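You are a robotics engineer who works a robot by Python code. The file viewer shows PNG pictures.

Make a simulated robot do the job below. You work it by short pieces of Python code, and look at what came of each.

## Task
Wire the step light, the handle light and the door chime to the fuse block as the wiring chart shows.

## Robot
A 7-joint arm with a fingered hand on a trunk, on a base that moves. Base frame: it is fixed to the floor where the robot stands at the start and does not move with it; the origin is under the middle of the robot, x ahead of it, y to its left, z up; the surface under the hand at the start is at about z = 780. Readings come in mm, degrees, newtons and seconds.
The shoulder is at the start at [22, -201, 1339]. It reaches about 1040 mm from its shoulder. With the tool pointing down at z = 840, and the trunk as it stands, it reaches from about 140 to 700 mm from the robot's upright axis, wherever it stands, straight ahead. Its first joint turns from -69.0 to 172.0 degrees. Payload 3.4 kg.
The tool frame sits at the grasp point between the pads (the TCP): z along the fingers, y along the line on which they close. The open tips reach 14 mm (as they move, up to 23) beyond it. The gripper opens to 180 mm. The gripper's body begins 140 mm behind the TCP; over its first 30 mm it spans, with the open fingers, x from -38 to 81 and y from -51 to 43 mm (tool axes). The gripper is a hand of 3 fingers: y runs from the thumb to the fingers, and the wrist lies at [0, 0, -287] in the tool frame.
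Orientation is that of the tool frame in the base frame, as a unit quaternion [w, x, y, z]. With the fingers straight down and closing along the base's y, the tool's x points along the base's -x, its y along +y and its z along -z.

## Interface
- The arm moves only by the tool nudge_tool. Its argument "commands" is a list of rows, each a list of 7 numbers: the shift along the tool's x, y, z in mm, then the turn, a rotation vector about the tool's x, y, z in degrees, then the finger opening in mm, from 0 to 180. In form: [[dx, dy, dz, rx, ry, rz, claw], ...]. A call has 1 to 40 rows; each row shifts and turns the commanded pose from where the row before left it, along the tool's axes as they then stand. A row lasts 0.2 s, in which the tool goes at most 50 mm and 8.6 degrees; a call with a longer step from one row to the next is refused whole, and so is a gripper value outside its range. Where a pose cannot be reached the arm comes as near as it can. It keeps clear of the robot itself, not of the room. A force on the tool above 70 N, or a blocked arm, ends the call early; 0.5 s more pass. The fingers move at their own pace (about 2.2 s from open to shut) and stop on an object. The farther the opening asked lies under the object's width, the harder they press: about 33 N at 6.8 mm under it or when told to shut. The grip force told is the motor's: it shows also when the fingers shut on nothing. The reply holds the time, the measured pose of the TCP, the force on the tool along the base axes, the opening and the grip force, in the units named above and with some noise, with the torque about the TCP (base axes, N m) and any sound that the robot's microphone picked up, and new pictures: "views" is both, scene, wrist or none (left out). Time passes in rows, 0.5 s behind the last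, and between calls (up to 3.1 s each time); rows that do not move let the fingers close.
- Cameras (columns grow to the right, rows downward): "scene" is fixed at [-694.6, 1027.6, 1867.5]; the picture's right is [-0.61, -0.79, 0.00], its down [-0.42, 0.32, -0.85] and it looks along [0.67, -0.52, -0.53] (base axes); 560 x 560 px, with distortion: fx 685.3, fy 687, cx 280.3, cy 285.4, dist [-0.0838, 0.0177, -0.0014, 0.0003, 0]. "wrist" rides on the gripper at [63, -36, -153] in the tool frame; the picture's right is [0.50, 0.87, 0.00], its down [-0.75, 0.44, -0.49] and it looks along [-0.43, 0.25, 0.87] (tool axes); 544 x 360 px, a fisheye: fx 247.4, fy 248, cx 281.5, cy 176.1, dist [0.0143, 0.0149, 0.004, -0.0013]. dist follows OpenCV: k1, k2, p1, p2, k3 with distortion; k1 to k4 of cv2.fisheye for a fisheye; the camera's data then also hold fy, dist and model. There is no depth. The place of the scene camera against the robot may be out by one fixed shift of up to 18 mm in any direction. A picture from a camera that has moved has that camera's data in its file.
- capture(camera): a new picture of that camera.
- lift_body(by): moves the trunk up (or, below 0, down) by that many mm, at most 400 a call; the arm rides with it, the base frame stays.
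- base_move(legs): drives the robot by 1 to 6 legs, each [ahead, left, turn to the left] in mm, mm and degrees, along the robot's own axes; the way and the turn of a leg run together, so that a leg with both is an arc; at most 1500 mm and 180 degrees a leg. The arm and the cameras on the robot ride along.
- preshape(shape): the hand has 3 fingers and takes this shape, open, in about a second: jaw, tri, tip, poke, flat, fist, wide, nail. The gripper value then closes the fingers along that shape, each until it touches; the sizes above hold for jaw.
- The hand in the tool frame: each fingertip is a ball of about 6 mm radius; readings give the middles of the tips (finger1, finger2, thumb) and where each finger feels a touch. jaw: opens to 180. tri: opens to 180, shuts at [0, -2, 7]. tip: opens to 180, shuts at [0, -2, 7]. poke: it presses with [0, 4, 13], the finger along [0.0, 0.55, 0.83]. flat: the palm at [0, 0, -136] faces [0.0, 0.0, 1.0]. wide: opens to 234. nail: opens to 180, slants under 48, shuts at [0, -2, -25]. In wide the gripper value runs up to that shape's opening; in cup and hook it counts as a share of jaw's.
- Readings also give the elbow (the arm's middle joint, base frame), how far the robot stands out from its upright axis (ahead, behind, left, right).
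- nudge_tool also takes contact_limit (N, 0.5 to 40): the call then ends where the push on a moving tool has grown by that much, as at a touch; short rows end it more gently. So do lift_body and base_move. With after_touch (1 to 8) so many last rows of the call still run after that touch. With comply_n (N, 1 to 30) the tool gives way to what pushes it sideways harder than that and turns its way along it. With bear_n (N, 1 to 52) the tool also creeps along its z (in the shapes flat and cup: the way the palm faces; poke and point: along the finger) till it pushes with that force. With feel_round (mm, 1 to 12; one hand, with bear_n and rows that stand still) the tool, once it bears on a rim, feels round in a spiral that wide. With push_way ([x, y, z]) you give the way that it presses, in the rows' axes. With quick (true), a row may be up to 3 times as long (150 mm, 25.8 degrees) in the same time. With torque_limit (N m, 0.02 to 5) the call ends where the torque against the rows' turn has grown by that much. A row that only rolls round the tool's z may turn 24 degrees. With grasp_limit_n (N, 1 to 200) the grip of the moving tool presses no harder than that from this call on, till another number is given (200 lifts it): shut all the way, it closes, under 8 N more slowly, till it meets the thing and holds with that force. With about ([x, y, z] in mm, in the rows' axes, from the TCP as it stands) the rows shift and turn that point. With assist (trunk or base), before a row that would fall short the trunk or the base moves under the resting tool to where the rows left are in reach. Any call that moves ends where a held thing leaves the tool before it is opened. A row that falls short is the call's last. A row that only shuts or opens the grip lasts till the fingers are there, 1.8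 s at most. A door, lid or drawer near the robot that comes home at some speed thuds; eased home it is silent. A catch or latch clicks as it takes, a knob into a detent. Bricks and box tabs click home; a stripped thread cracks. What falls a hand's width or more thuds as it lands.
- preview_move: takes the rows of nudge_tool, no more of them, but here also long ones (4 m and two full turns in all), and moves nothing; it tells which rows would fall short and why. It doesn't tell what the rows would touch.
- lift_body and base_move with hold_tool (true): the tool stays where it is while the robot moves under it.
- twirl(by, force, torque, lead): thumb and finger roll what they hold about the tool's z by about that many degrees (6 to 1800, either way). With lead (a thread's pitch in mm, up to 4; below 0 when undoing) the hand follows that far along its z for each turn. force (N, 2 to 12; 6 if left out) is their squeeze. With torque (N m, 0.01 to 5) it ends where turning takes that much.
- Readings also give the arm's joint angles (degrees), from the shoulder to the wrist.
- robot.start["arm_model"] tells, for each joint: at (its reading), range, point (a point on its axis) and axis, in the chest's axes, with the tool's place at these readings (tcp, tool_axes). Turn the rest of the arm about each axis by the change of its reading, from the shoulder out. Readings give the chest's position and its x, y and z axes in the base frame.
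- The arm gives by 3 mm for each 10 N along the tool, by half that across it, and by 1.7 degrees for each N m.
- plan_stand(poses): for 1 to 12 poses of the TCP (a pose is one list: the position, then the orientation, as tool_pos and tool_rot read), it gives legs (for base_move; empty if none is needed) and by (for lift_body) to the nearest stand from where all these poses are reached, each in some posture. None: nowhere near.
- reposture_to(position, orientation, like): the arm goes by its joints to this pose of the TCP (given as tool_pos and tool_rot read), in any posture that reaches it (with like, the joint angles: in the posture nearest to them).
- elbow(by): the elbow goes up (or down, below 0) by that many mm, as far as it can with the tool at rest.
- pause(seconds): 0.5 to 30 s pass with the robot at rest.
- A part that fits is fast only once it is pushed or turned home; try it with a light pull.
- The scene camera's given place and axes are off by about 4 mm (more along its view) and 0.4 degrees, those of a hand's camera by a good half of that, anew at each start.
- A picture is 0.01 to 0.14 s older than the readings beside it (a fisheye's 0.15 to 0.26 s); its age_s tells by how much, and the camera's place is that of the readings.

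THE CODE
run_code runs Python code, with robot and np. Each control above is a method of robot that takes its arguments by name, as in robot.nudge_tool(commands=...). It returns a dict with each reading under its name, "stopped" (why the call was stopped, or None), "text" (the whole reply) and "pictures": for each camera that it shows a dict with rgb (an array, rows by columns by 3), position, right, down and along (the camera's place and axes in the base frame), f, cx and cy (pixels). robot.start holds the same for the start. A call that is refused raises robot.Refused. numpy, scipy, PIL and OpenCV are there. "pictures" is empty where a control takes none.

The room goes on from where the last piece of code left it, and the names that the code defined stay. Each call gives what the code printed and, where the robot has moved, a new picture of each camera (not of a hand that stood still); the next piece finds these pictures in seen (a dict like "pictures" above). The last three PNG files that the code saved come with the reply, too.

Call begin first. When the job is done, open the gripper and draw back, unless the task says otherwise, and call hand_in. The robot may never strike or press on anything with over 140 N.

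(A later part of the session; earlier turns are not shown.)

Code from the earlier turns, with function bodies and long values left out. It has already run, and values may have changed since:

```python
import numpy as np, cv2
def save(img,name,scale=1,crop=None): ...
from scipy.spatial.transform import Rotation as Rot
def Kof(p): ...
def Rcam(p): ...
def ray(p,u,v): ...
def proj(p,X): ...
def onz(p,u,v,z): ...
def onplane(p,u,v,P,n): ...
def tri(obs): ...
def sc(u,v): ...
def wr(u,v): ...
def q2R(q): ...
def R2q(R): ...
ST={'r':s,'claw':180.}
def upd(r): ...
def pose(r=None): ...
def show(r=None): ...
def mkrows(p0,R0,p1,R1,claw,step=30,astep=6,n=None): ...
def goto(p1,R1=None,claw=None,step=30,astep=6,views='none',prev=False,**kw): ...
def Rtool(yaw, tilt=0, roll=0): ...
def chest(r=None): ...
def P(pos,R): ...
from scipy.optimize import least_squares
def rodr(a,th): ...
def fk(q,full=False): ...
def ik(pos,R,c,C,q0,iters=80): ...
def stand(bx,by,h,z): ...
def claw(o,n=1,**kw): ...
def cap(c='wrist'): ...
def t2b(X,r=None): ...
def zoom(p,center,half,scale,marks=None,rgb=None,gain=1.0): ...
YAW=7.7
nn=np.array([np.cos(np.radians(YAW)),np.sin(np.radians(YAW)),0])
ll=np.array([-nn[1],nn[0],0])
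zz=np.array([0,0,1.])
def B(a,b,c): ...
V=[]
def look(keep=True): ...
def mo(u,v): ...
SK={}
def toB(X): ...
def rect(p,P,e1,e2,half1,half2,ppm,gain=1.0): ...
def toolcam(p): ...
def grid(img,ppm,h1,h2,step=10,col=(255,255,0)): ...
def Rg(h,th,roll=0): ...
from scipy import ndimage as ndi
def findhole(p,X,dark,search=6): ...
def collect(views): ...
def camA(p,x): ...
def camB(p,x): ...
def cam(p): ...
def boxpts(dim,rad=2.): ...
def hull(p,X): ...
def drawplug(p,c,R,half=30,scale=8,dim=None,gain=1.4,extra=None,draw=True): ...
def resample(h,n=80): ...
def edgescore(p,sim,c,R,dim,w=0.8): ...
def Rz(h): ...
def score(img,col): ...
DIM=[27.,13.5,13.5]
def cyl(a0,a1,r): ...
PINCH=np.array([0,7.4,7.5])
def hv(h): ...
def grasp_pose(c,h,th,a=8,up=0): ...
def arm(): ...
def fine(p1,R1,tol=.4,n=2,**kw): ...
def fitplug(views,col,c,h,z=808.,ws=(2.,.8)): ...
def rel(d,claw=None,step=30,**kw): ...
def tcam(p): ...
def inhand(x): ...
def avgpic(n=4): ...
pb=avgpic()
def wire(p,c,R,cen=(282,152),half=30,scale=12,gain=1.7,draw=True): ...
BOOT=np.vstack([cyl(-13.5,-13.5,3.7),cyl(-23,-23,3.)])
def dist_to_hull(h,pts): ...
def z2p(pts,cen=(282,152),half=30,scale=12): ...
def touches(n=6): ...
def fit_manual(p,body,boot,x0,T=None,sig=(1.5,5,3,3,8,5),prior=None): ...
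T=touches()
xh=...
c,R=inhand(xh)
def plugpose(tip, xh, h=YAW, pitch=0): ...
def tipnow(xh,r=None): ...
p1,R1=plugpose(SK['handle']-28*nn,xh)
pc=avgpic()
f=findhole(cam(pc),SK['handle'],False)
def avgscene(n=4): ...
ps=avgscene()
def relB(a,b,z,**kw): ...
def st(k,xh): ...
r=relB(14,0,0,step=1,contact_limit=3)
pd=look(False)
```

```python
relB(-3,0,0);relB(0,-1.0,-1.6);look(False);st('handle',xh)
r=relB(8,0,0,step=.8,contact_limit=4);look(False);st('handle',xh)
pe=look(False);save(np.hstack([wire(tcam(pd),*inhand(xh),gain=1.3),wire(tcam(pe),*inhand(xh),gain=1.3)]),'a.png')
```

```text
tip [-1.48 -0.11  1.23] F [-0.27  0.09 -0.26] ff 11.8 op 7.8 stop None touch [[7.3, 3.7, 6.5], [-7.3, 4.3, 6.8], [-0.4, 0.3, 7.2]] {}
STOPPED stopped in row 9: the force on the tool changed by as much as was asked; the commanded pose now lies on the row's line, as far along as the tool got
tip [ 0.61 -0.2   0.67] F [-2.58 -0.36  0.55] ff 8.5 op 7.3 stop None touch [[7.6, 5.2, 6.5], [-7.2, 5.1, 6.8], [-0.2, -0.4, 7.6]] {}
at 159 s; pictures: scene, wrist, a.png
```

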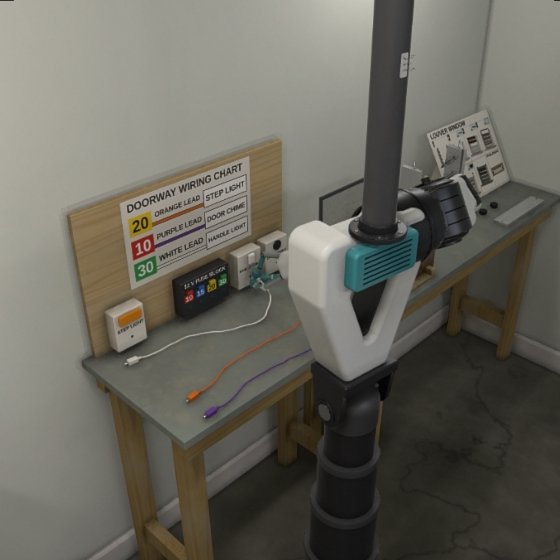

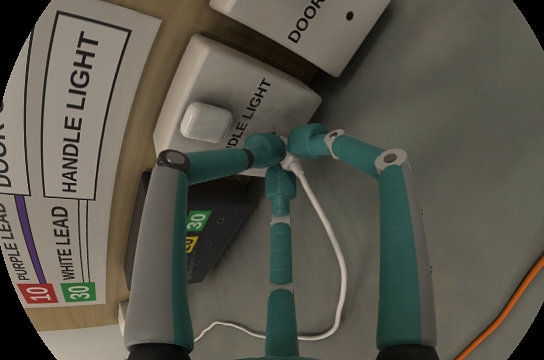

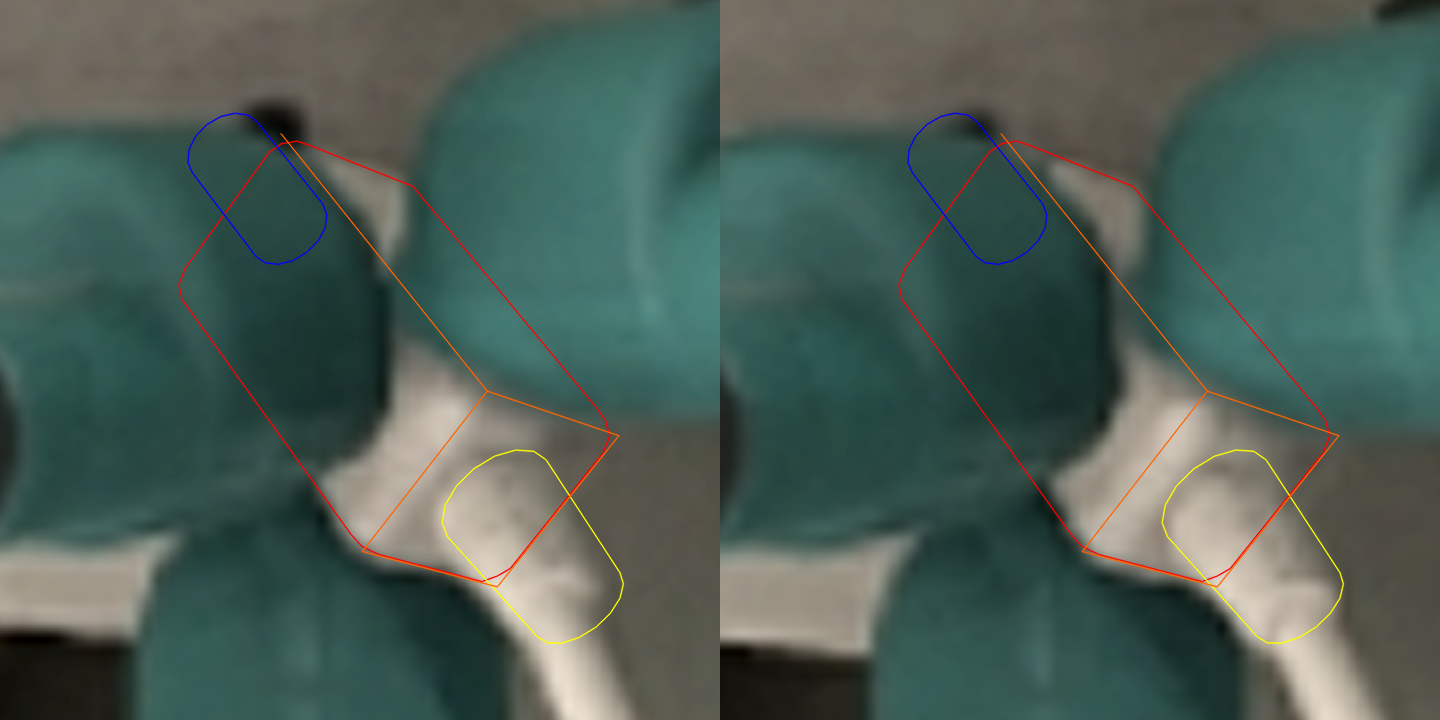

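```python
relB(-2.5,0,0);r=claw(4,2);look(False);st('handle',xh);print(ST['r']['fingertips'])
pf=look(False)
def feel(bear=9,rad=4,n=5):
    p,R=pose();w=R.T@nn
    r=upd(robot.nudge_tool(commands=[[0,0,0,0,0,0,float(ST['claw'])]]*n,bear_n=bear,feel_round=rad,push_way=[float(a) for a in w],views='none'));return r
r=feel();print(r['text']);pg=look(False);st('handle',xh)
save(np.hstack([wire(tcam(pf),*inhand(xh),gain=1.3),wire(tcam(pg),*inhand(xh),gain=1.3)]),'a.png')
```

```text
tip [-0.44  0.08  0.33] F [ 0.37 -0.16 -0.36] ff 19.8 op 8.1 stop None touch [[7.3, 5.1, 7.5], [-6.9, 4.8, 7.4], [-0.8, 1.1, 6.0]] {}
[[10.3, 5.8, 7.1], [-10.6, 4.9, 6.6], [0.4, -1.6, 3.8]]
time: 177.3
tool_pos: [683.0, 56.4, 855.1]
tool_rot: [-0.311, 0.699, -0.59, 0.258]
contact_force: [-3.5, -0.3, -0.9]
mean force: [-4.93, -0.72, 0.56]
wrist_torque: [0.0, 0.09, 0.03]
opening: 6.9
finger_force: 18.1
shape: jaw
fingertips: [[10.0, 5.6, 6.5], [-10.2, 5.5, 6.5], [0.0, -1.1, 5.1]]
touch: [[7.7, 5.9, 6.8], [-7.4, 5.9, 7.3], [0.6, 1.7, 3.5]]
joint angles: [71.9, 54.9, -117.4, 89.9, -1.4, -24.5, -79.9]
elbow: [219.0, -147.7, 1245.8]
joints allow a turn about the tool's z of: [360.0, -130.0]
the tool went since the first touch: [14.0, 6.0, -0.1]
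trunk travel left (down, up): [-443.0, 99.0]
robot x, y, heading: [-28.4, 347.1, 0.1]
stands out: [727.0, 271.0, 268.0, 587.0]
chest position: [-25.6, 340.8, 1337.1]
chest axes: [[1.0, 0.0028, -0.0078], [-0.0027, 1.0, 0.0054], [0.0078, -0.0053, 1.0]]
stopped in row 5: it sank and bears again, or is held from two sides; the commanded pose is now the measured one
tip [16.3   4.48 -4.08] F [-3.71  0.13  0.06] ff 16.2 op 7.0 stop None touch [[7.7, 5.9, 8.0], [-6.5, 6.0, 6.4], [0.1, 1.4, 4.2]] {}
at 178 s; pictures: scene, wrist, a.png
```

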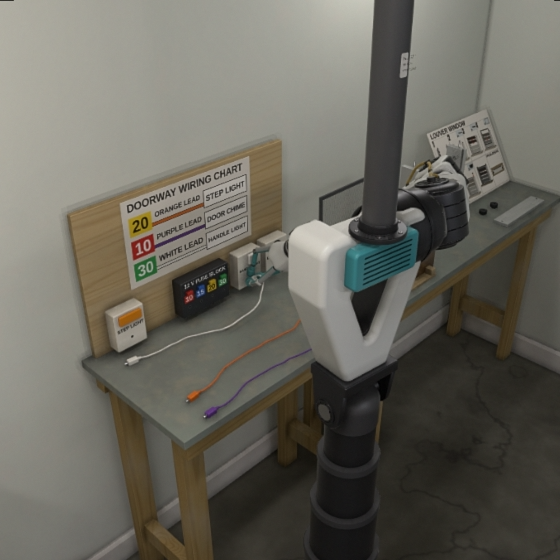

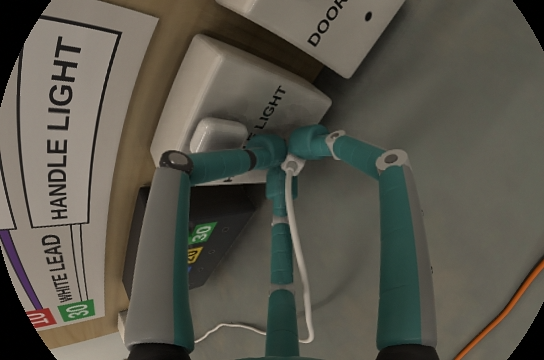

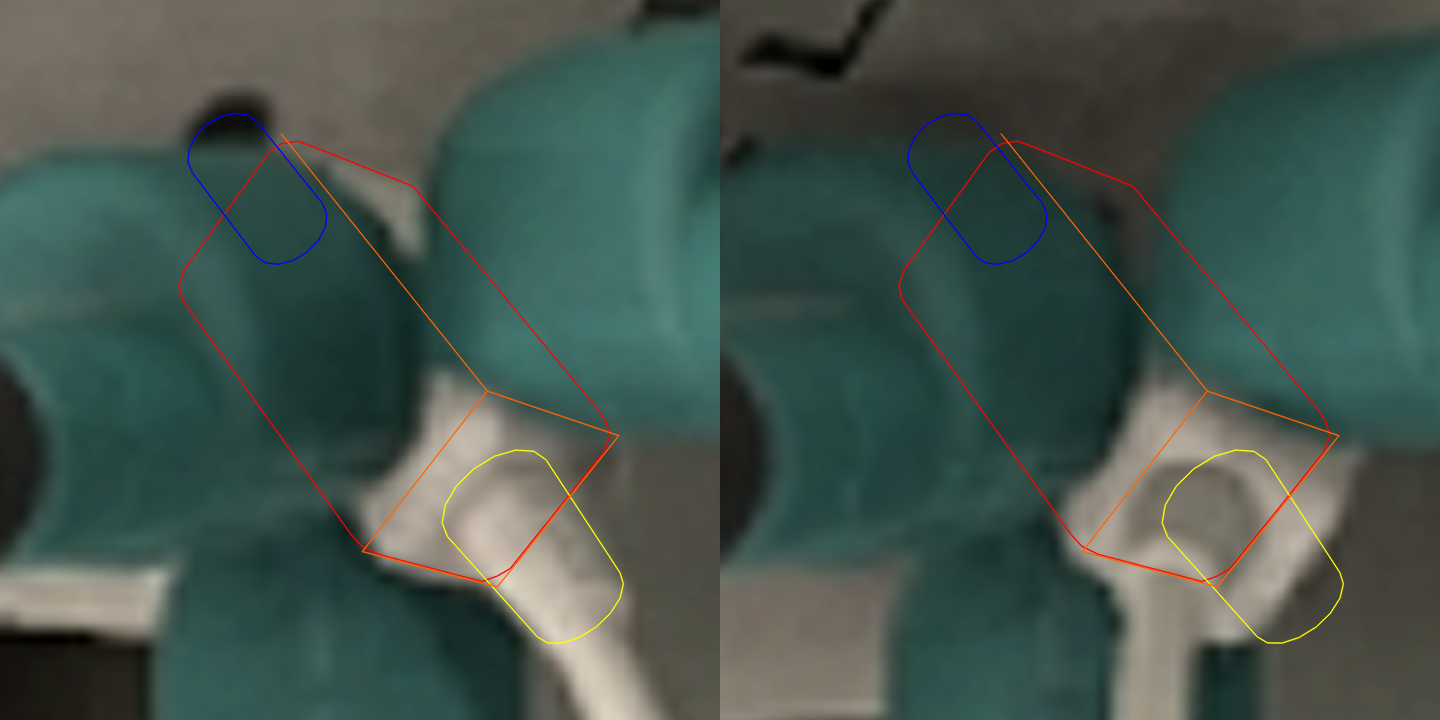

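```python
ps=avgscene();pg=avgpic();save(np.hstack([zoom(ps,(255,275),30,12,gain=1.4),wire(tcam(pg),*inhand(xh),gain=1.8,draw=False,cen=(282,160))]),'b.png')
print(proj(cam(pg),SK['handle']))
T=touches();print(T,toB(t2b(T))-toB(SK['handle']))
```

```text
[[281.71 141.81]]
[[ 7.12  6.25  6.85]
 [-7.17  6.22  6.88]
 [-0.08  1.22  3.78]] [[-14.25  -2.67   2.11]
 [-14.74  11.6    2.22]
 [-13.4    4.52   7.96]]
at 184 s; pictures: scene, wrist, b.png
```

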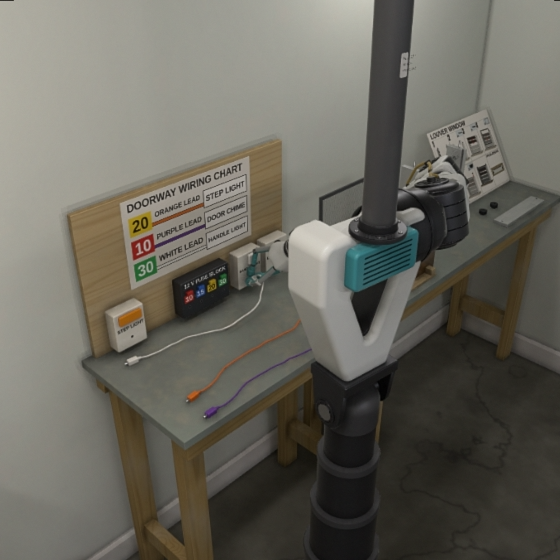

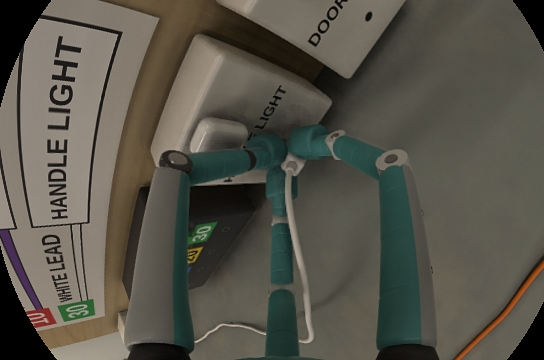

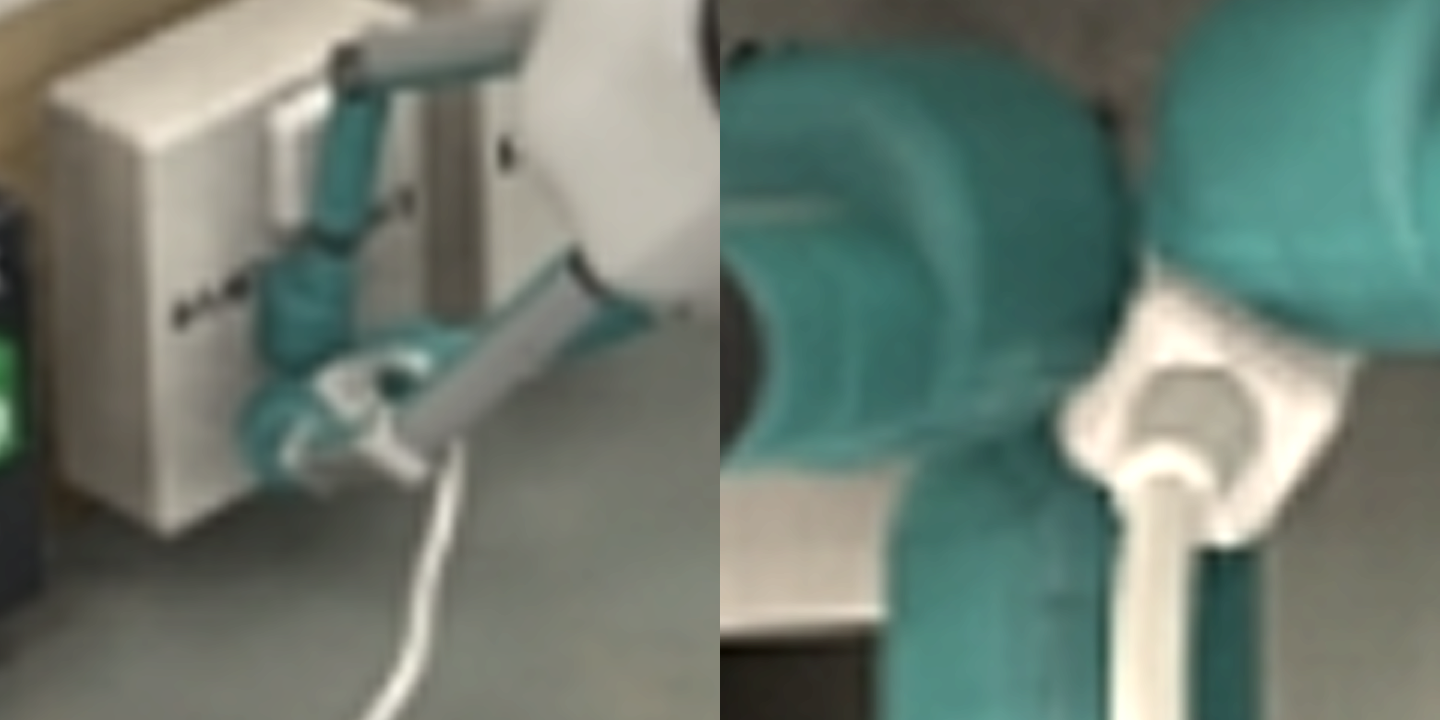

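```python
relB(-35,0,8,step=4);show()
ph=avgpic();T=touches();print(T)
x1=np.array([0,2,0,0,-30,0.])
save(np.hstack([wire(tcam(ph),*inhand(x1),cen=(285,160),half=24,scale=15),wire(tcam(ph),*inhand(x1),cen=(285,160),half=24,scale=15,gain=1.5,draw=False)]),'a.png')
ps=avgscene();save(zoom(ps,(265,280),30,12,gain=1.4),'b.png')
```

```text
t 186.7 pos [649.0, 50.8, 863.9] rot [-0.312, 0.699, -0.59, 0.258] F [-0.5, 0.0, -1.2] T [0.01, 0.0, -0.01] open 8.2 ff 20.2 stopped None J [71.4, 59.6, -117.2, 96.7, -4.1, -27.4, -79.6]
   touch [[6.7, 4.9, 6.3], [-6.9, 4.8, 6.3], [0.0, 2.8, 4.2]]
   joints allow a turn about the tool's z of [360.0, -120.0]
[[ 7.43  5.    6.52]
 [-6.95  4.75  6.53]
 [-0.05  2.08  5.22]]
at 193 s; pictures: scene, wrist, a.png, b.png
```

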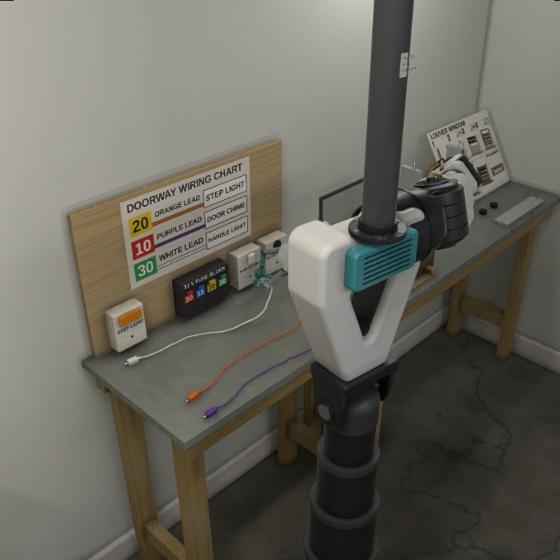

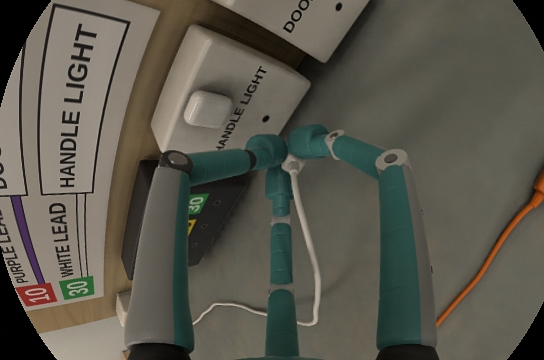

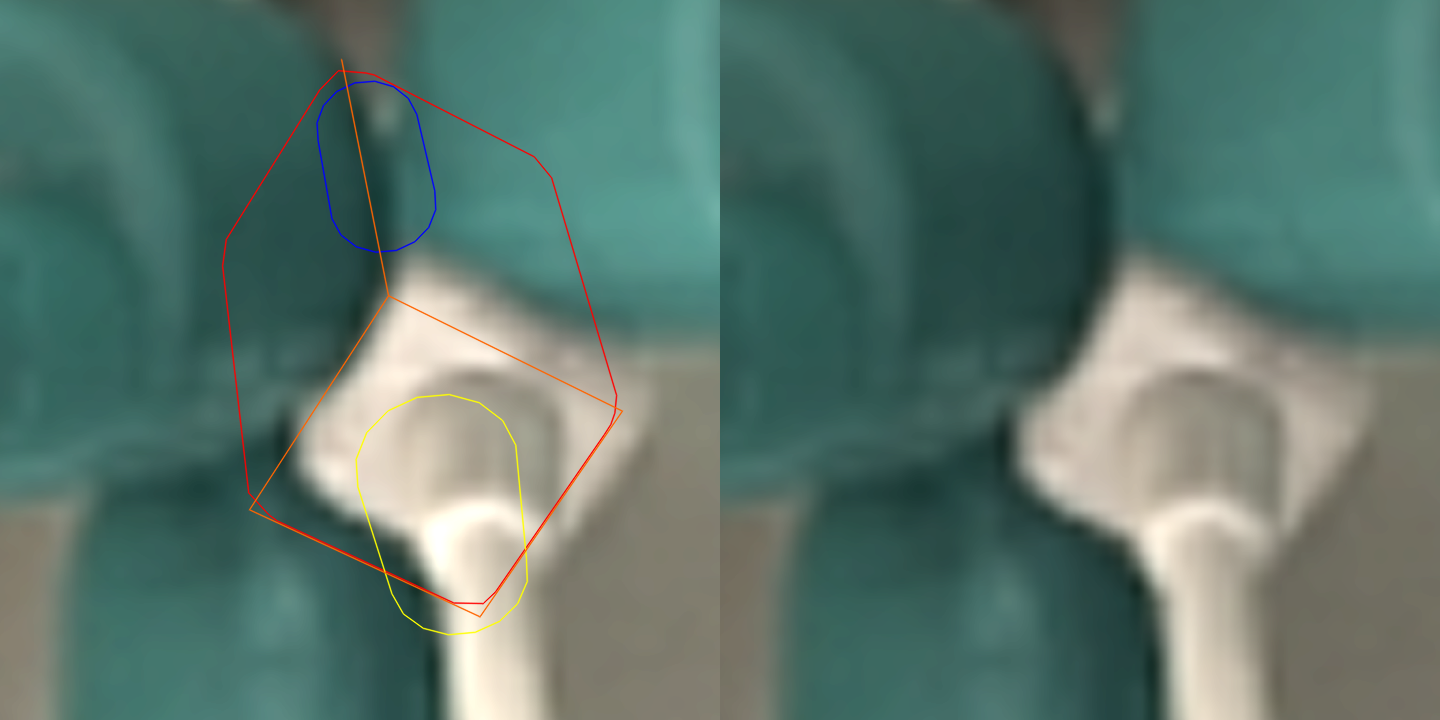

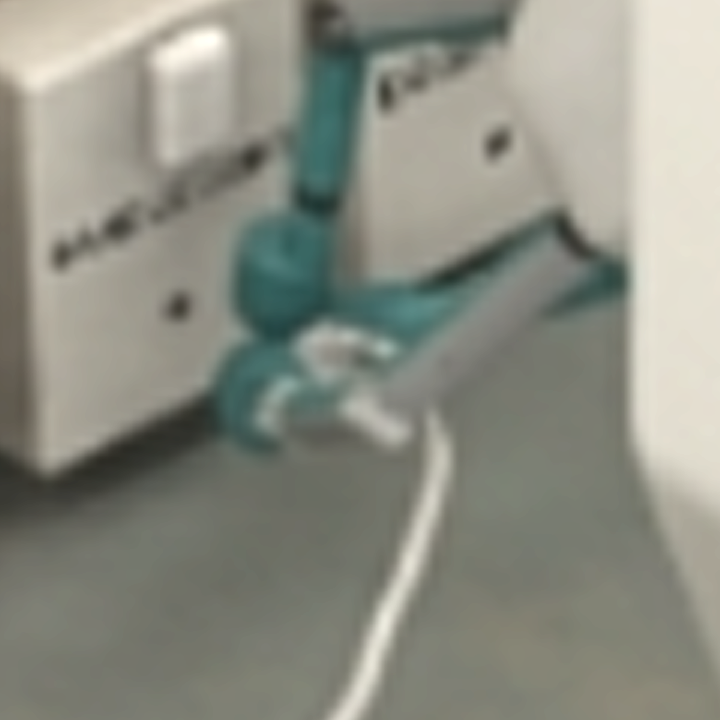

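```python
R1=Rg(0,60);pp=B(-95,-10,0);pp[2]=835
r=goto(pp-R1@np.array([0,4.9,6.5]),R1,step=8,astep=3);show();arm()
r=rel([0,0,-22],step=1,contact_limit=3);look(False);show();print(t2b(ST['r']['fingertips']))
save(wire(tcam(look(False)),*inhand(x1),cen=(285,160),half=30,scale=12,draw=False),'a.png')
```

```text
t 195.5 pos [609.4, 31.5, 842.1] rot [0.354, -0.612, 0.612, -0.354] F [0.6, -0.2, 0.0] T [-0.01, -0.03, -0.04] open 8.1 ff 16.8 stopped None J [51.9, 60.9, -105.1, 96.2, -33.2, -42.6, -56.5]
   touch [[6.8, 5.3, 6.9], [-6.8, 5.1, 7.5], [-0.1, 2.1, 4.1]]
   joints allow a turn about the tool's z of [360.0, -140.0]
arm pts (a,b,z): [(-573, -151, 1197), (-503, -123, 1107), (-345, 29, 987), (-297, 23, 960)]
STOPPED stopped in row 19: the force on the tool changed by as much as was asked; the commanded pose now lies on the row's line, as far along as the tool got
t 200.3 pos [606.2, 31.3, 827.2] rot [0.354, -0.612, 0.612, -0.354] F [0.5, 0.5, 0.7] T [-0.02, -0.01, -0.02] open 7.0 ff 15.4 stopped None J [50.3, 59.8, -104.6, 93.6, -35.3, -42.1, -54.4]
   mean force [0.16, 0.32, 1.02]
   touch [[7.4, 5.0, 6.4], [-6.7, 5.4, 6.8], [-0.1, 1.6, 5.9]]
[[609.16  21.2  820.31]
 [610.2   41.7  818.9 ]
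 [611.27  31.7  825.78]]
at 201 s; pictures: scene, wrist, a.png
```

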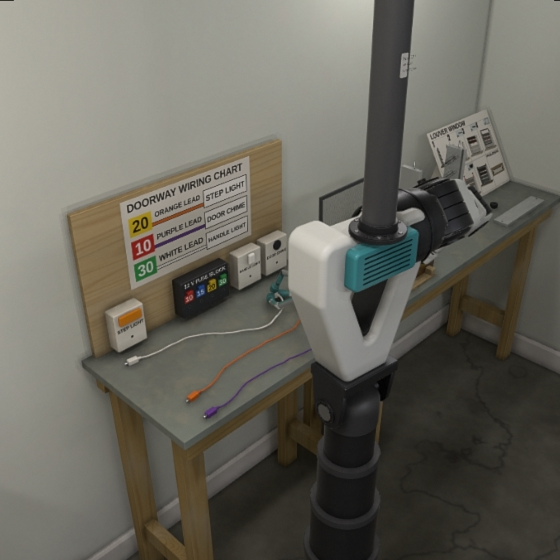

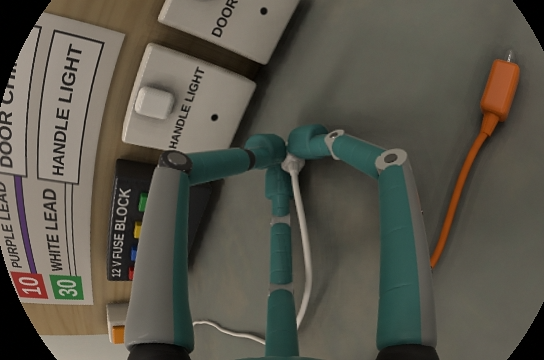

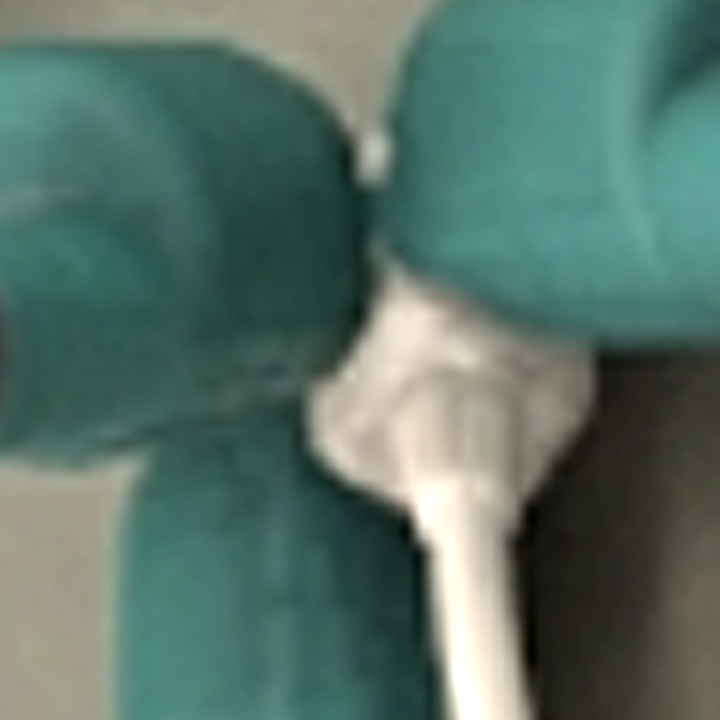

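```python
r=rel([0,0,-6],step=1,contact_limit=6);show()
r=claw(14,2);r=claw(30,2);p_=look(False)
r=rel([0,0,25],step=8);r=claw(45,2);pi=look();show()
save(np.hstack([zoom(p_,(285,160),50,7,gain=1.5),zoom(pi,(295,160),50,7,gain=1.5)]),'a.png')
```

```text
STOPPED stopped in row 6: the force on the tool changed by as much as was asked; the commanded pose now lies on the row's line, as far along as the tool got
t 202.9 pos [606.7, 30.5, 824.7] rot [0.355, -0.611, 0.612, -0.354] F [-0.4, -0.4, 3.4] T [-0.03, -0.01, 0.0] open 8.0 ff 20.1 stopped stopped in row 6: the force on the tool changed by as much as was asked; the commanded pose now lies on the row's line, as far along as the tool got J [49.9, 59.5, -104.3, 93.2, -35.7, -42.1, -54.1]
   touch [[6.6, 4.2, 6.3], [-7.1, 3.9, 5.9], [0.4, 0.9, 5.3]]
   joints allow a turn about the tool's z of [360.0, -140.0]
   stopped in row 6 the force on the tool changed by as much as was asked; the commanded pose now lies on the row's line, as far along as the tool got
t 207.8 pos [608.3, 30.9, 848.8] rot [0.355, -0.612, 0.612, -0.354] F [-0.8, -1.3, -1.5] T [0.02, 0.02, -0.01] open 45.3 ff 0.1 stopped None J [51.7, 61.6, -104.2, 97.4, -32.4, -42.7, -57.9]
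   mean force [0.31, 0.33, 0.12]
at 208 s; pictures: scene, wrist, a.png
```

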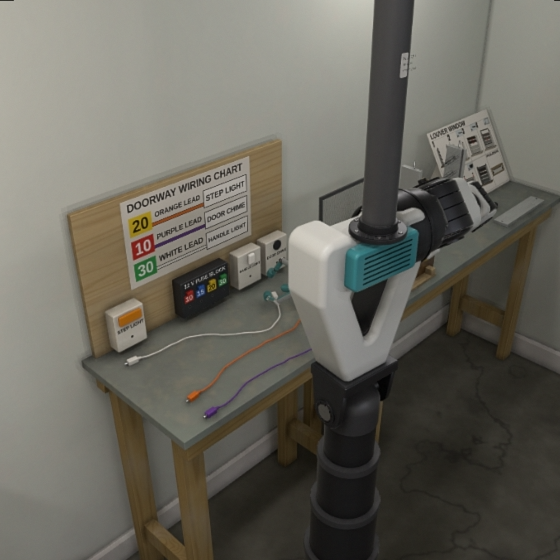

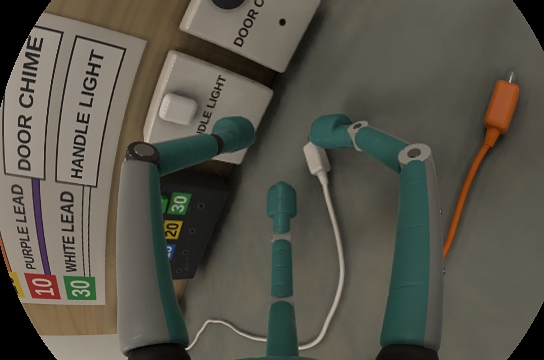

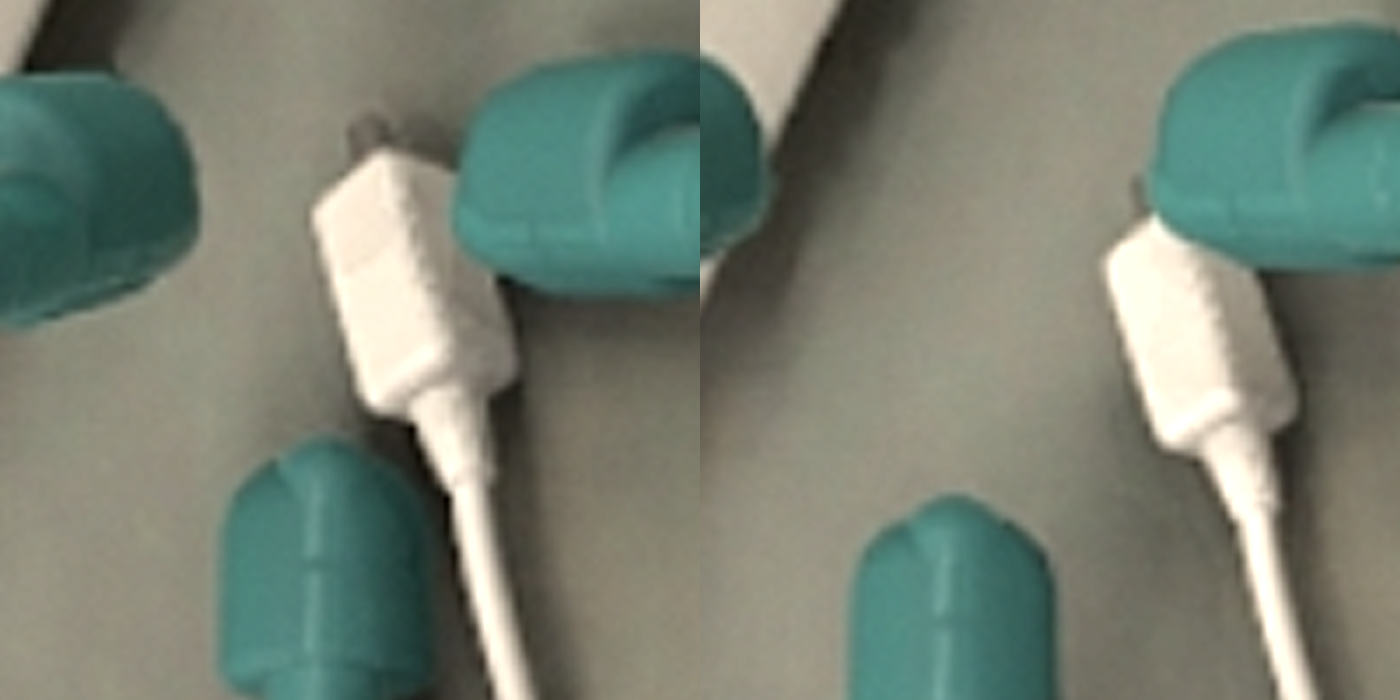

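```python
pj=avgpic(4)
save(np.hstack([zoom(pj,(508,85),22,15,gain=1.7),zoom(V[10],(368,215),22,15,gain=1.7)]),'a.png')
def holeT(p,k):
    # hole offset as seen, with the tool pose frozen to that of the reference picture
    q=dict(p);q['tp']=pj['tp'];q['tR']=pj['tR'];f=findhole(cam(q),SK[k],k[0]=='f');return toB(f[2])-toB(SK[k])
h0=holeT(pj,'chime');cum=np.zeros(3)
for d in [(0,0,-1),(0,0,-1),(0,0,-1),(0,0,1),(0,0,1),(0,0,1),(0,1,0),(0,1,0),(0,-1,0),(0,-1,0)]:
    relB(*d);p=look(False);cum+=d
    print(cum,'seen',-(holeT(p,'chime')-h0),'read',toB(p['tp'])-toB(pj['tp']),'cam',toB(p['position'])-toB(pj['position']))
```

```text
[ 0.  0. -1.] seen [ 0.   -0.43 -1.74] read [-0.59  0.08 -2.8 ] cam [ 2.31 -0.82 -2.  ]
[ 0.  0. -2.] seen [-0.    0.45 -2.42] read [-1.2   0.06 -1.3 ] cam [ 1.34  0.93 -1.6 ]
[ 0.  0. -3.] seen [-0.   -0.22 -3.09] read [-1.04  0.54 -3.  ] cam [ 1.45 -0.5  -3.5 ]
[ 0.  0. -2.] seen [-0.   -0.13 -3.12] read [-1.04  0.54 -3.  ] cam [ 1.45 -0.5  -3.5 ]
[ 0.  0. -1.] seen [-0.   -0.53 -1.74] read [-1.68 -0.48 -1.5 ] cam [ 0.82 -0.62 -1.7 ]
[0. 0. 0.] seen [-0.   -0.18 -0.08] read [-0.49  1.58  0.8 ] cam [ 0.54 -0.48 -0.7 ]
[0. 1. 0.] seen [0.   0.6  0.16] read [-1.07  1.05  0.1 ] cam [1.34 0.22 0.8 ]
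[0. 2. 0.] seen [-0.    1.97 -0.16] read [-1.42  2.21 -0.9 ] cam [ 1.64  2.4  -0.6 ]
[0. 1. 0.] seen [-0.   -0.32 -0.28] read [-2.13 -0.12 -0.3 ] cam [ 0.12  0.89 -0.2 ]
[0. 0. 0.] seen [ 0.   -0.86 -0.11] read [ 0.2  -0.03 -1.2 ] cam [0.15 0.38 0.1 ]
at 221 s; pictures: scene, wrist, a.png
```

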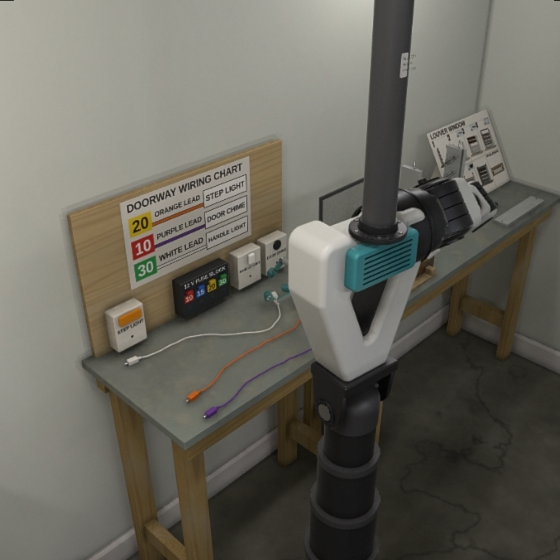

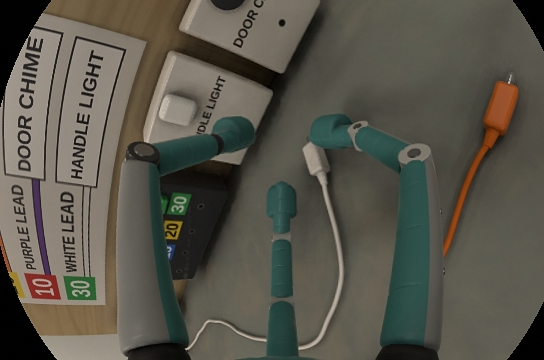

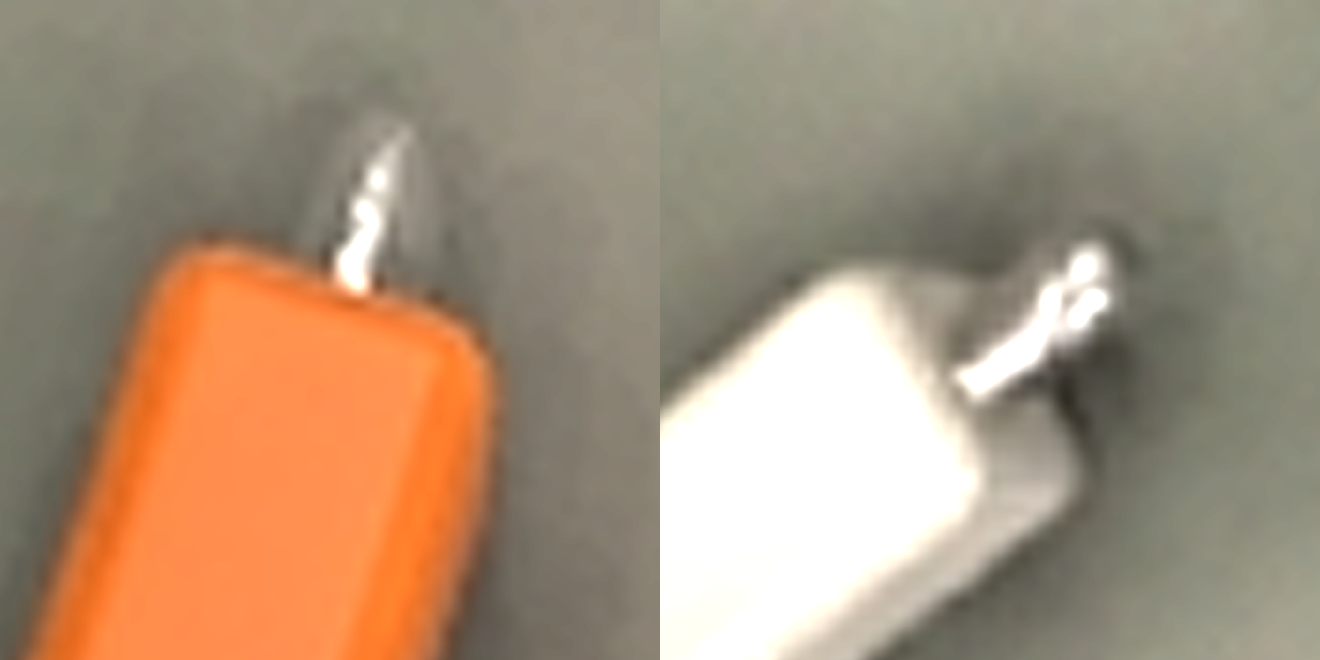

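```python
def pluglike(c,col):
    r,g,b=c[...,0],c[...,1],c[...,2]
    if col=='w': return (r-g>2.5)&(r>72)
    if col=='o': return (r-g>0.3*r)&(r>60)
    if col=='p': return (b-g>12)&(r-g>5)
def sample(img,Q): return np.stack([ndi.map_coordinates(img[...,i].astype(float),[Q[...,1],Q[...,0]],order=3,mode='nearest') for i in range(3)],-1)
def bootpts(L): return np.vstack([cyl(-L/2,-L/2,3.6),cyl(-L/2-9.5,-L/2-9.5,2.9)])
def edges(p,c,R,dim,col,rng=2.):
    hb=hull(p,c+boxpts(dim)@R.T);ht=hull(p,c+bootpts(dim[0])@R.T);hc=hull(p,c+cyl(-dim[0]/2-18,-dim[0]/2-7,2.6)@R.T);out=[]
    for part,h,others,n in((0,hb,[ht],70),(1,ht,[hb,hc],36)):
        P_,N=resample(h,n);ok=np.ones(len(P_),bool)
        for o in others: ok&=dist_to_hull(o,P_+N*1.)<-.6
        t=np.arange(-rng-1,rng+1.01,.25);pr=sample(p['rgb'],P_[:,None]+t[None,:,None]*N[:,None])
        for i in np.where(ok)[0]:
            ci=pr[i,:4].mean(0);co=pr[i,-4:].mean(0);d=ci-co
            if not pluglike(ci,col) or np.linalg.norm(d)<18: continue
            if col!='w' and pluglike(co,col): continue
            if col=='w' and d.sum()<0: continue
            f=(pr[i]-co)@d/(d@d);k=np.where((f[:-1]>=.5)&(f[1:]<.5))[0]
            if len(k)!=1: continue
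            k=k[0];tt=t[k]+.25*(f[k]-.5)/(f[k]-f[k+1])
            if abs(tt)<=rng: out.append((part,*(P_[i]+tt*N[i])))
    return np.array(out)
def autofit(ps,col,model,x0,sig,prior=None,extra=None,rngs=(3,2,1.25,1.25),verbose=True):
    x=np.array(x0,float);prior=x.copy() if prior is None else prior;n=len(x)
    for rng in rngs:
        E=[edges(p,*model(x,i),col,rng) for i,p in enumerate(ps)]
        def res(x):
            r=[]
            for i,(p,e) in enumerate(zip(ps,E)):
                if len(e)==0: continue
                c,R,dim=model(x,i)
                a=dist_to_hull(hull(p,c+boxpts(dim)@R.T),e[e[:,0]==0,1:]);b=dist_to_hull(hull(p,c+bootpts(dim[0])@R.T),e[e[:,0]==1,1:])
                d=np.r_[a/.5,b/.7];r.append(np.sign(d)*np.sqrt(2*(np.sqrt(1+(d/.7)**2)-1))*.7)
            r.append((x-prior)/np.array(sig))
            if extra: r.append(extra(x))
            return np.concatenate(r)
        o=least_squares(res,x,jac=lambda x:np.stack([(res(x+e*.08)-res(x-e*.08))/.16 for e in np.eye(n)],1),max_nfev=12);x=o.x
    if verbose: print('fit',x,'sd',np.sqrt(np.diag(np.linalg.inv(o.jac.T@o.jac))),'n',[len(e) for e in E],'rms',round(float(np.sqrt(np.mean(o.fun**2))),2))
    return x,E
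ZP=807.5
def tablefit(p,col,c,h):
    c,h,_=fitplug([p],col,c,h,ZP,ws=(3,1.5))
    x,E=autofit([cam(p)],col,lambda x,i:(np.r_[x[:2],ZP],Rz(x[2]),DIM),[c[0],c[1],h],[5,5,10]);return np.r_[x[:2],ZP],x[2],E[0]
def wire2(p,c,R,E=None,cen=None,half=30,scale=12,gain=1.5):
    cen=proj(p,c)[0] if cen is None else np.array(cen);im=wire(p,c,R,cen,half,scale,gain)
    if E is not None:
        for e in E: cv2.circle(im,tuple(int(round(a)) for a in (e[1:]-cen+half)*scale),3,(0,255,0),-1)
    return im
claw(70,2);rel([0,0,-5]);p=look()
c0=onz(cam(p),316,160,ZP);print(c0)
c0=onz(cam(pj),316,160,ZP)
wR,hR,E=tablefit(p,'w',c0,-20);print(wR,hR)
save(wire2(cam(p),wR,Rz(hR),E),'a.png')
```

```text
[611.01  26.53 807.5 ]
fit [616.54  27.66 -21.62] sd [0.13 0.08 0.45] n [80] rms 0.51
[616.54  27.66 807.5 ] -21.618887195545614
at 223 s; pictures: scene, wrist, a.png
```

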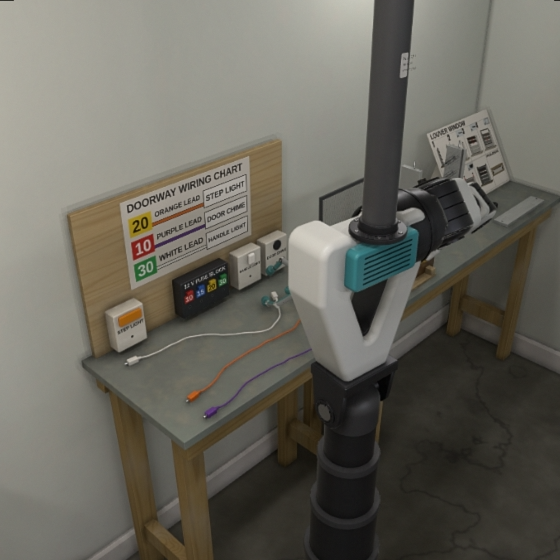

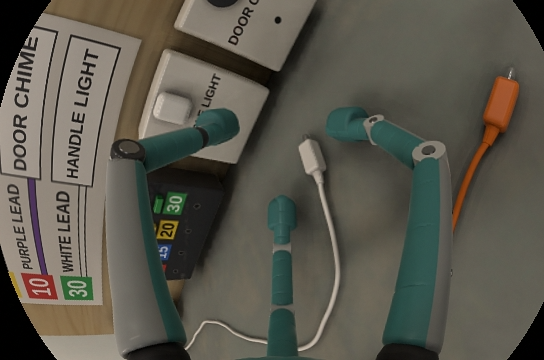

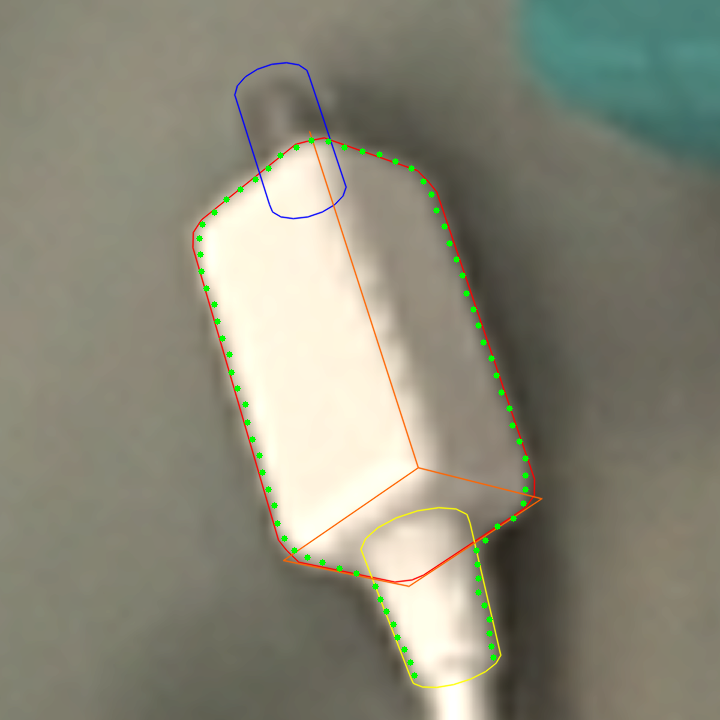

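```python
TH=58
def lineup(col,c,h,a=7.5):
    p1,R1=grasp_pose(c,h,TH,a=a,up=20);goto(p1,R1,claw=60,step=12,astep=4)
    p=look();c,h,E=tablefit(p,col,c,h);im=wire2(cam(p),c,Rz(h),E)
    p1,R1=grasp_pose(c,h,TH,a=a,up=14);goto(p1,R1,claw=25,step=6,astep=3);claw(25,2)
    r=rel([0,0,-17],step=1,contact_limit=2.5)
    p=avgpic(3);show();print('tips',t2b(p['tips']))
    return c,h,p,im
wR,hR,pref,im=lineup('w',wR,hR)
T=ST['r'].get('touch');print(T,[t2b(t) for t in T if t is not None] if T else None)
c,h,E=tablefit(pref,'w',wR,hR)
x,E=autofit([cam(pref)],'w',lambda x,i:(np.r_[x[:2],ZP],Rz(x[2]),[x[3],x[4],x[4]]),[c[0],c[1],h,27,13.5],[5,5,10,1,1])
save(np.hstack([im,wire2(cam(pref),c,Rz(h),E[0])]),'a.png')
print('tips in plug frame',(t2b(pref['tips'])-c)@Rz(h),'yaw err',h-hR)
```

```text
fit [616.21  27.15 -21.17] sd [0.14 0.07 0.38] n [76] rms 0.43
STOPPED stopped in row 17: the force on the tool changed by as much as was asked; the commanded pose now lies on the row's line, as far along as the tool got
t 233.2 pos [607.3, 30.7, 818.9] rot [0.273, -0.494, 0.722, -0.4] F [-0.2, -0.1, 4.4] T [0.04, 0.01, -0.03] open 25.4 ff 0.1 stopped None J [49.5, 50.0, -102.7, 96.2, -14.3, -67.2, -59.5]
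   mean force [0.09, 0.71, 3.75]
   touch [[23.0, 17.7, 6.9], [-22.6, 18.3, 7.8], None]
tips [[602.21  15.07 807.59]
 [614.77  44.95 806.67]
 [622.16  25.25 831.17]]
[[23.0, 17.7, 6.9], [-22.6, 18.3, 7.8], None] [array([[595.64,  10.54, 800.26]]), array([[612.6 ,  52.87, 799.23]])]
fit [615.13  27.6  -21.15] sd [0.14 0.07 0.35] n [75] rms 0.38
fit [615.18  27.58 -21.45  26.57  13.39] sd [0.13 0.06 0.36 0.28 0.1 ] n [75] rms 0.26
tips in plug frame [[ -7.52 -16.35   0.09]
 [ -6.6   16.05  -0.83]
 [  7.41   0.34  23.67]] yaw err 0.018972435890425743
at 233 s; pictures: scene, wrist, a.png
```

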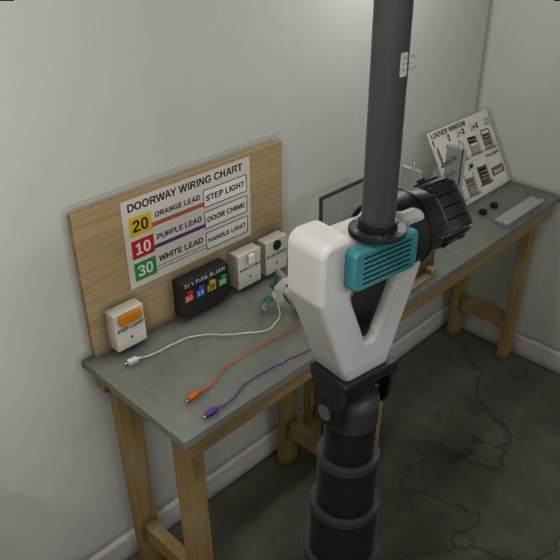

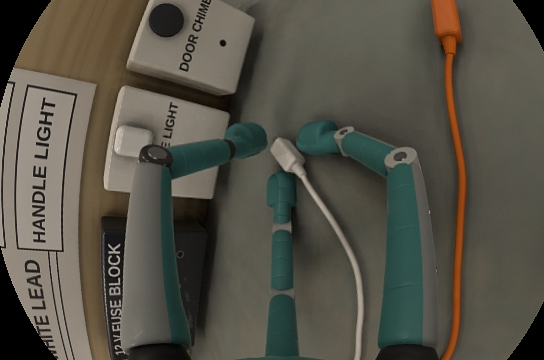

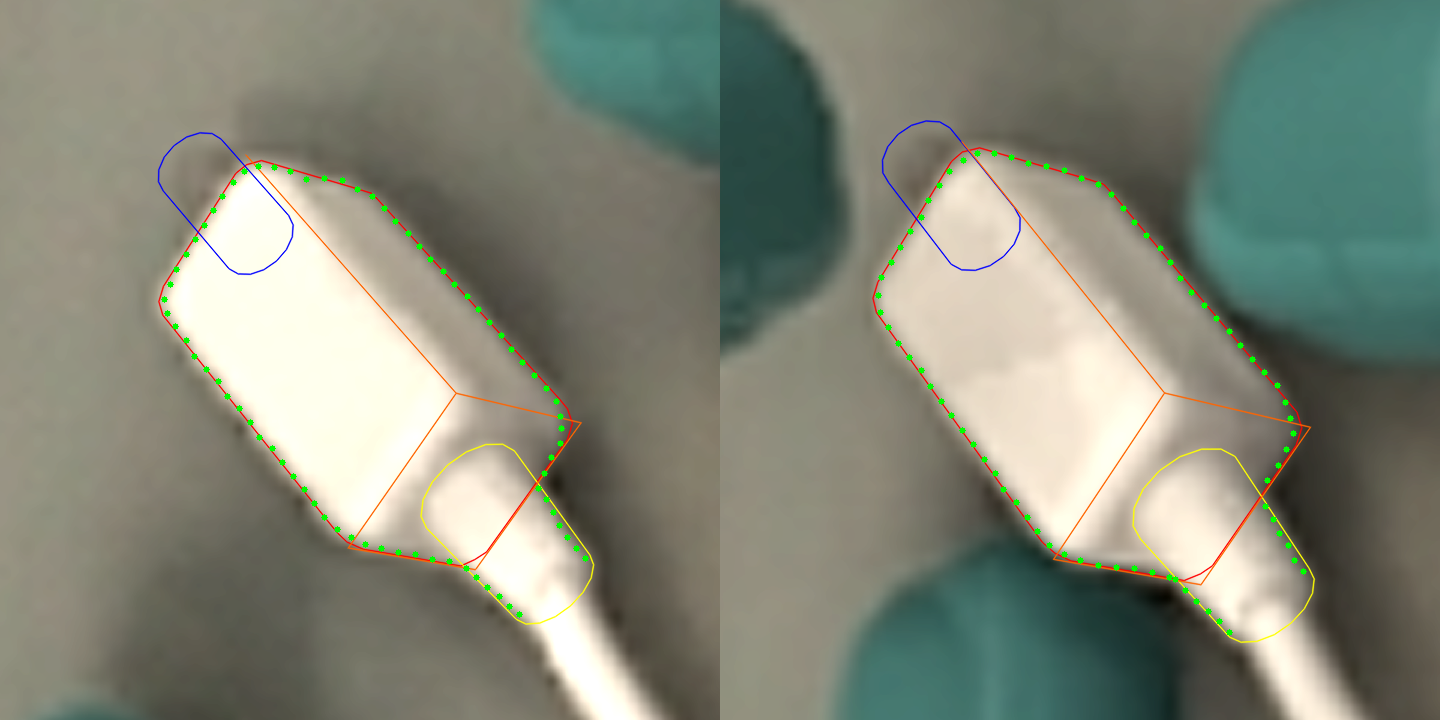

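```python
DIM=[26.6,13.4,13.4]
def handfit(p,col,x0,T=None,verbose=True,sig=(1.5,3,3,3,6,5),prior=None):
    q=tcam(p)
    def extra(x):
        if T is None: return [x[0]/.7]
        c,R=inhand(x);t=(T-c)@R;return [(t[0,1]+t[1,1])/2/.4,(t[2,2]-6.9)/.6]
    x,E=autofit([q],col,lambda x,i:(*inhand(x),DIM),x0,sig,extra=extra,verbose=verbose,prior=prior);return x,E[0]
def table2hand(p,c,h):
    R0=Rg(0,TH).T;ct=p['tR'].T@(c-p['tp']);d=R0.T@(ct-PINCH);e=Rot.from_matrix(R0.T@p['tR'].T@Rz(h)).as_euler('zyx',degrees=True)
    return np.array([d[1],d[0],d[2],e[0],-e[1],e[2]])
wR,hR=c,h
xr=table2hand(pref,wR,hR);print(xr)
o=[];xh=xr
for op,dz in ((18,-1.0),(13,-1.3),(9,-1.),(6,-.5)):
    rel([0,0,dz],claw=op);claw(op,1);p=look(False);r=ST['r']
    print(op,'F',r['mean force'],'ff',r['finger_force'],r['fingertips'],r.get('touch'))
    xh,E=handfit(p,'w',xh);o.append(wire2(tcam(p),*inhand(xh),E,cen=(284,154),half=28,scale=10))
save(np.vstack([np.hstack(o[:2]),np.hstack(o[2:])]),'a.png')
```

```text
[-0.05  6.3  -0.85 -0.07 -0.01  0.05]
18 F [0.44, -0.24, 2.68] ff 0.0 [[13.1, 8.6, 7.0], [-13.5, 8.4, 6.5], [0.5, -14.7, 6.8]] [[20.9, 16.2, 6.8], [-20.1, 16.0, 8.0], None]
fit [-0.74  8.34 -0.97 -3.02  2.29  0.22] sd [0.44 0.82 0.81 0.74 1.37 1.68] n [57] rms 0.39
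13 F [0.02, 0.24, 0.33] ff 18.5 [[10.2, 3.9, 4.7], [-10.5, 3.2, 5.4], [0.2, -6.6, 2.8]] [[7.0, 3.0, 5.3], [-7.0, 3.2, 5.7], [0.7, -1.5, 5.1]]
fit [-0.28  9.88  0.17 -3.84  1.48  1.74] sd [0.5  0.92 1.04 0.92 2.96 3.07] n [30] rms 0.29
9 F [-0.32, 0.65, 3.32] ff 20.1 [[10.2, 3.9, 4.7], [-10.5, 3.2, 5.4], [-0.4, -4.9, 3.1]] [[6.4, 4.3, 4.9], [-6.7, 2.7, 4.9], [0.5, -2.0, 5.5]]
fit [-0.22 10.15  0.18 -4.17  3.7   1.91] sd [0.5  0.91 1.02 0.96 2.5  2.81] n [29] rms 0.23
6 F [-0.5, 0.39, 3.27] ff 20.2 [[10.2, 3.9, 4.7], [-10.3, 4.8, 5.2], [-0.2, -6.0, 3.8]] [[6.6, 4.0, 4.6], [-6.9, 4.0, 5.0], [0.5, -2.8, 6.3]]
fit [-0.21 10.18  0.12 -4.29  3.92  2.12] sd [0.51 0.94 1.12 0.94 3.67 3.27] n [28] rms 0.23
at 240 s; pictures: scene, wrist, a.png
```

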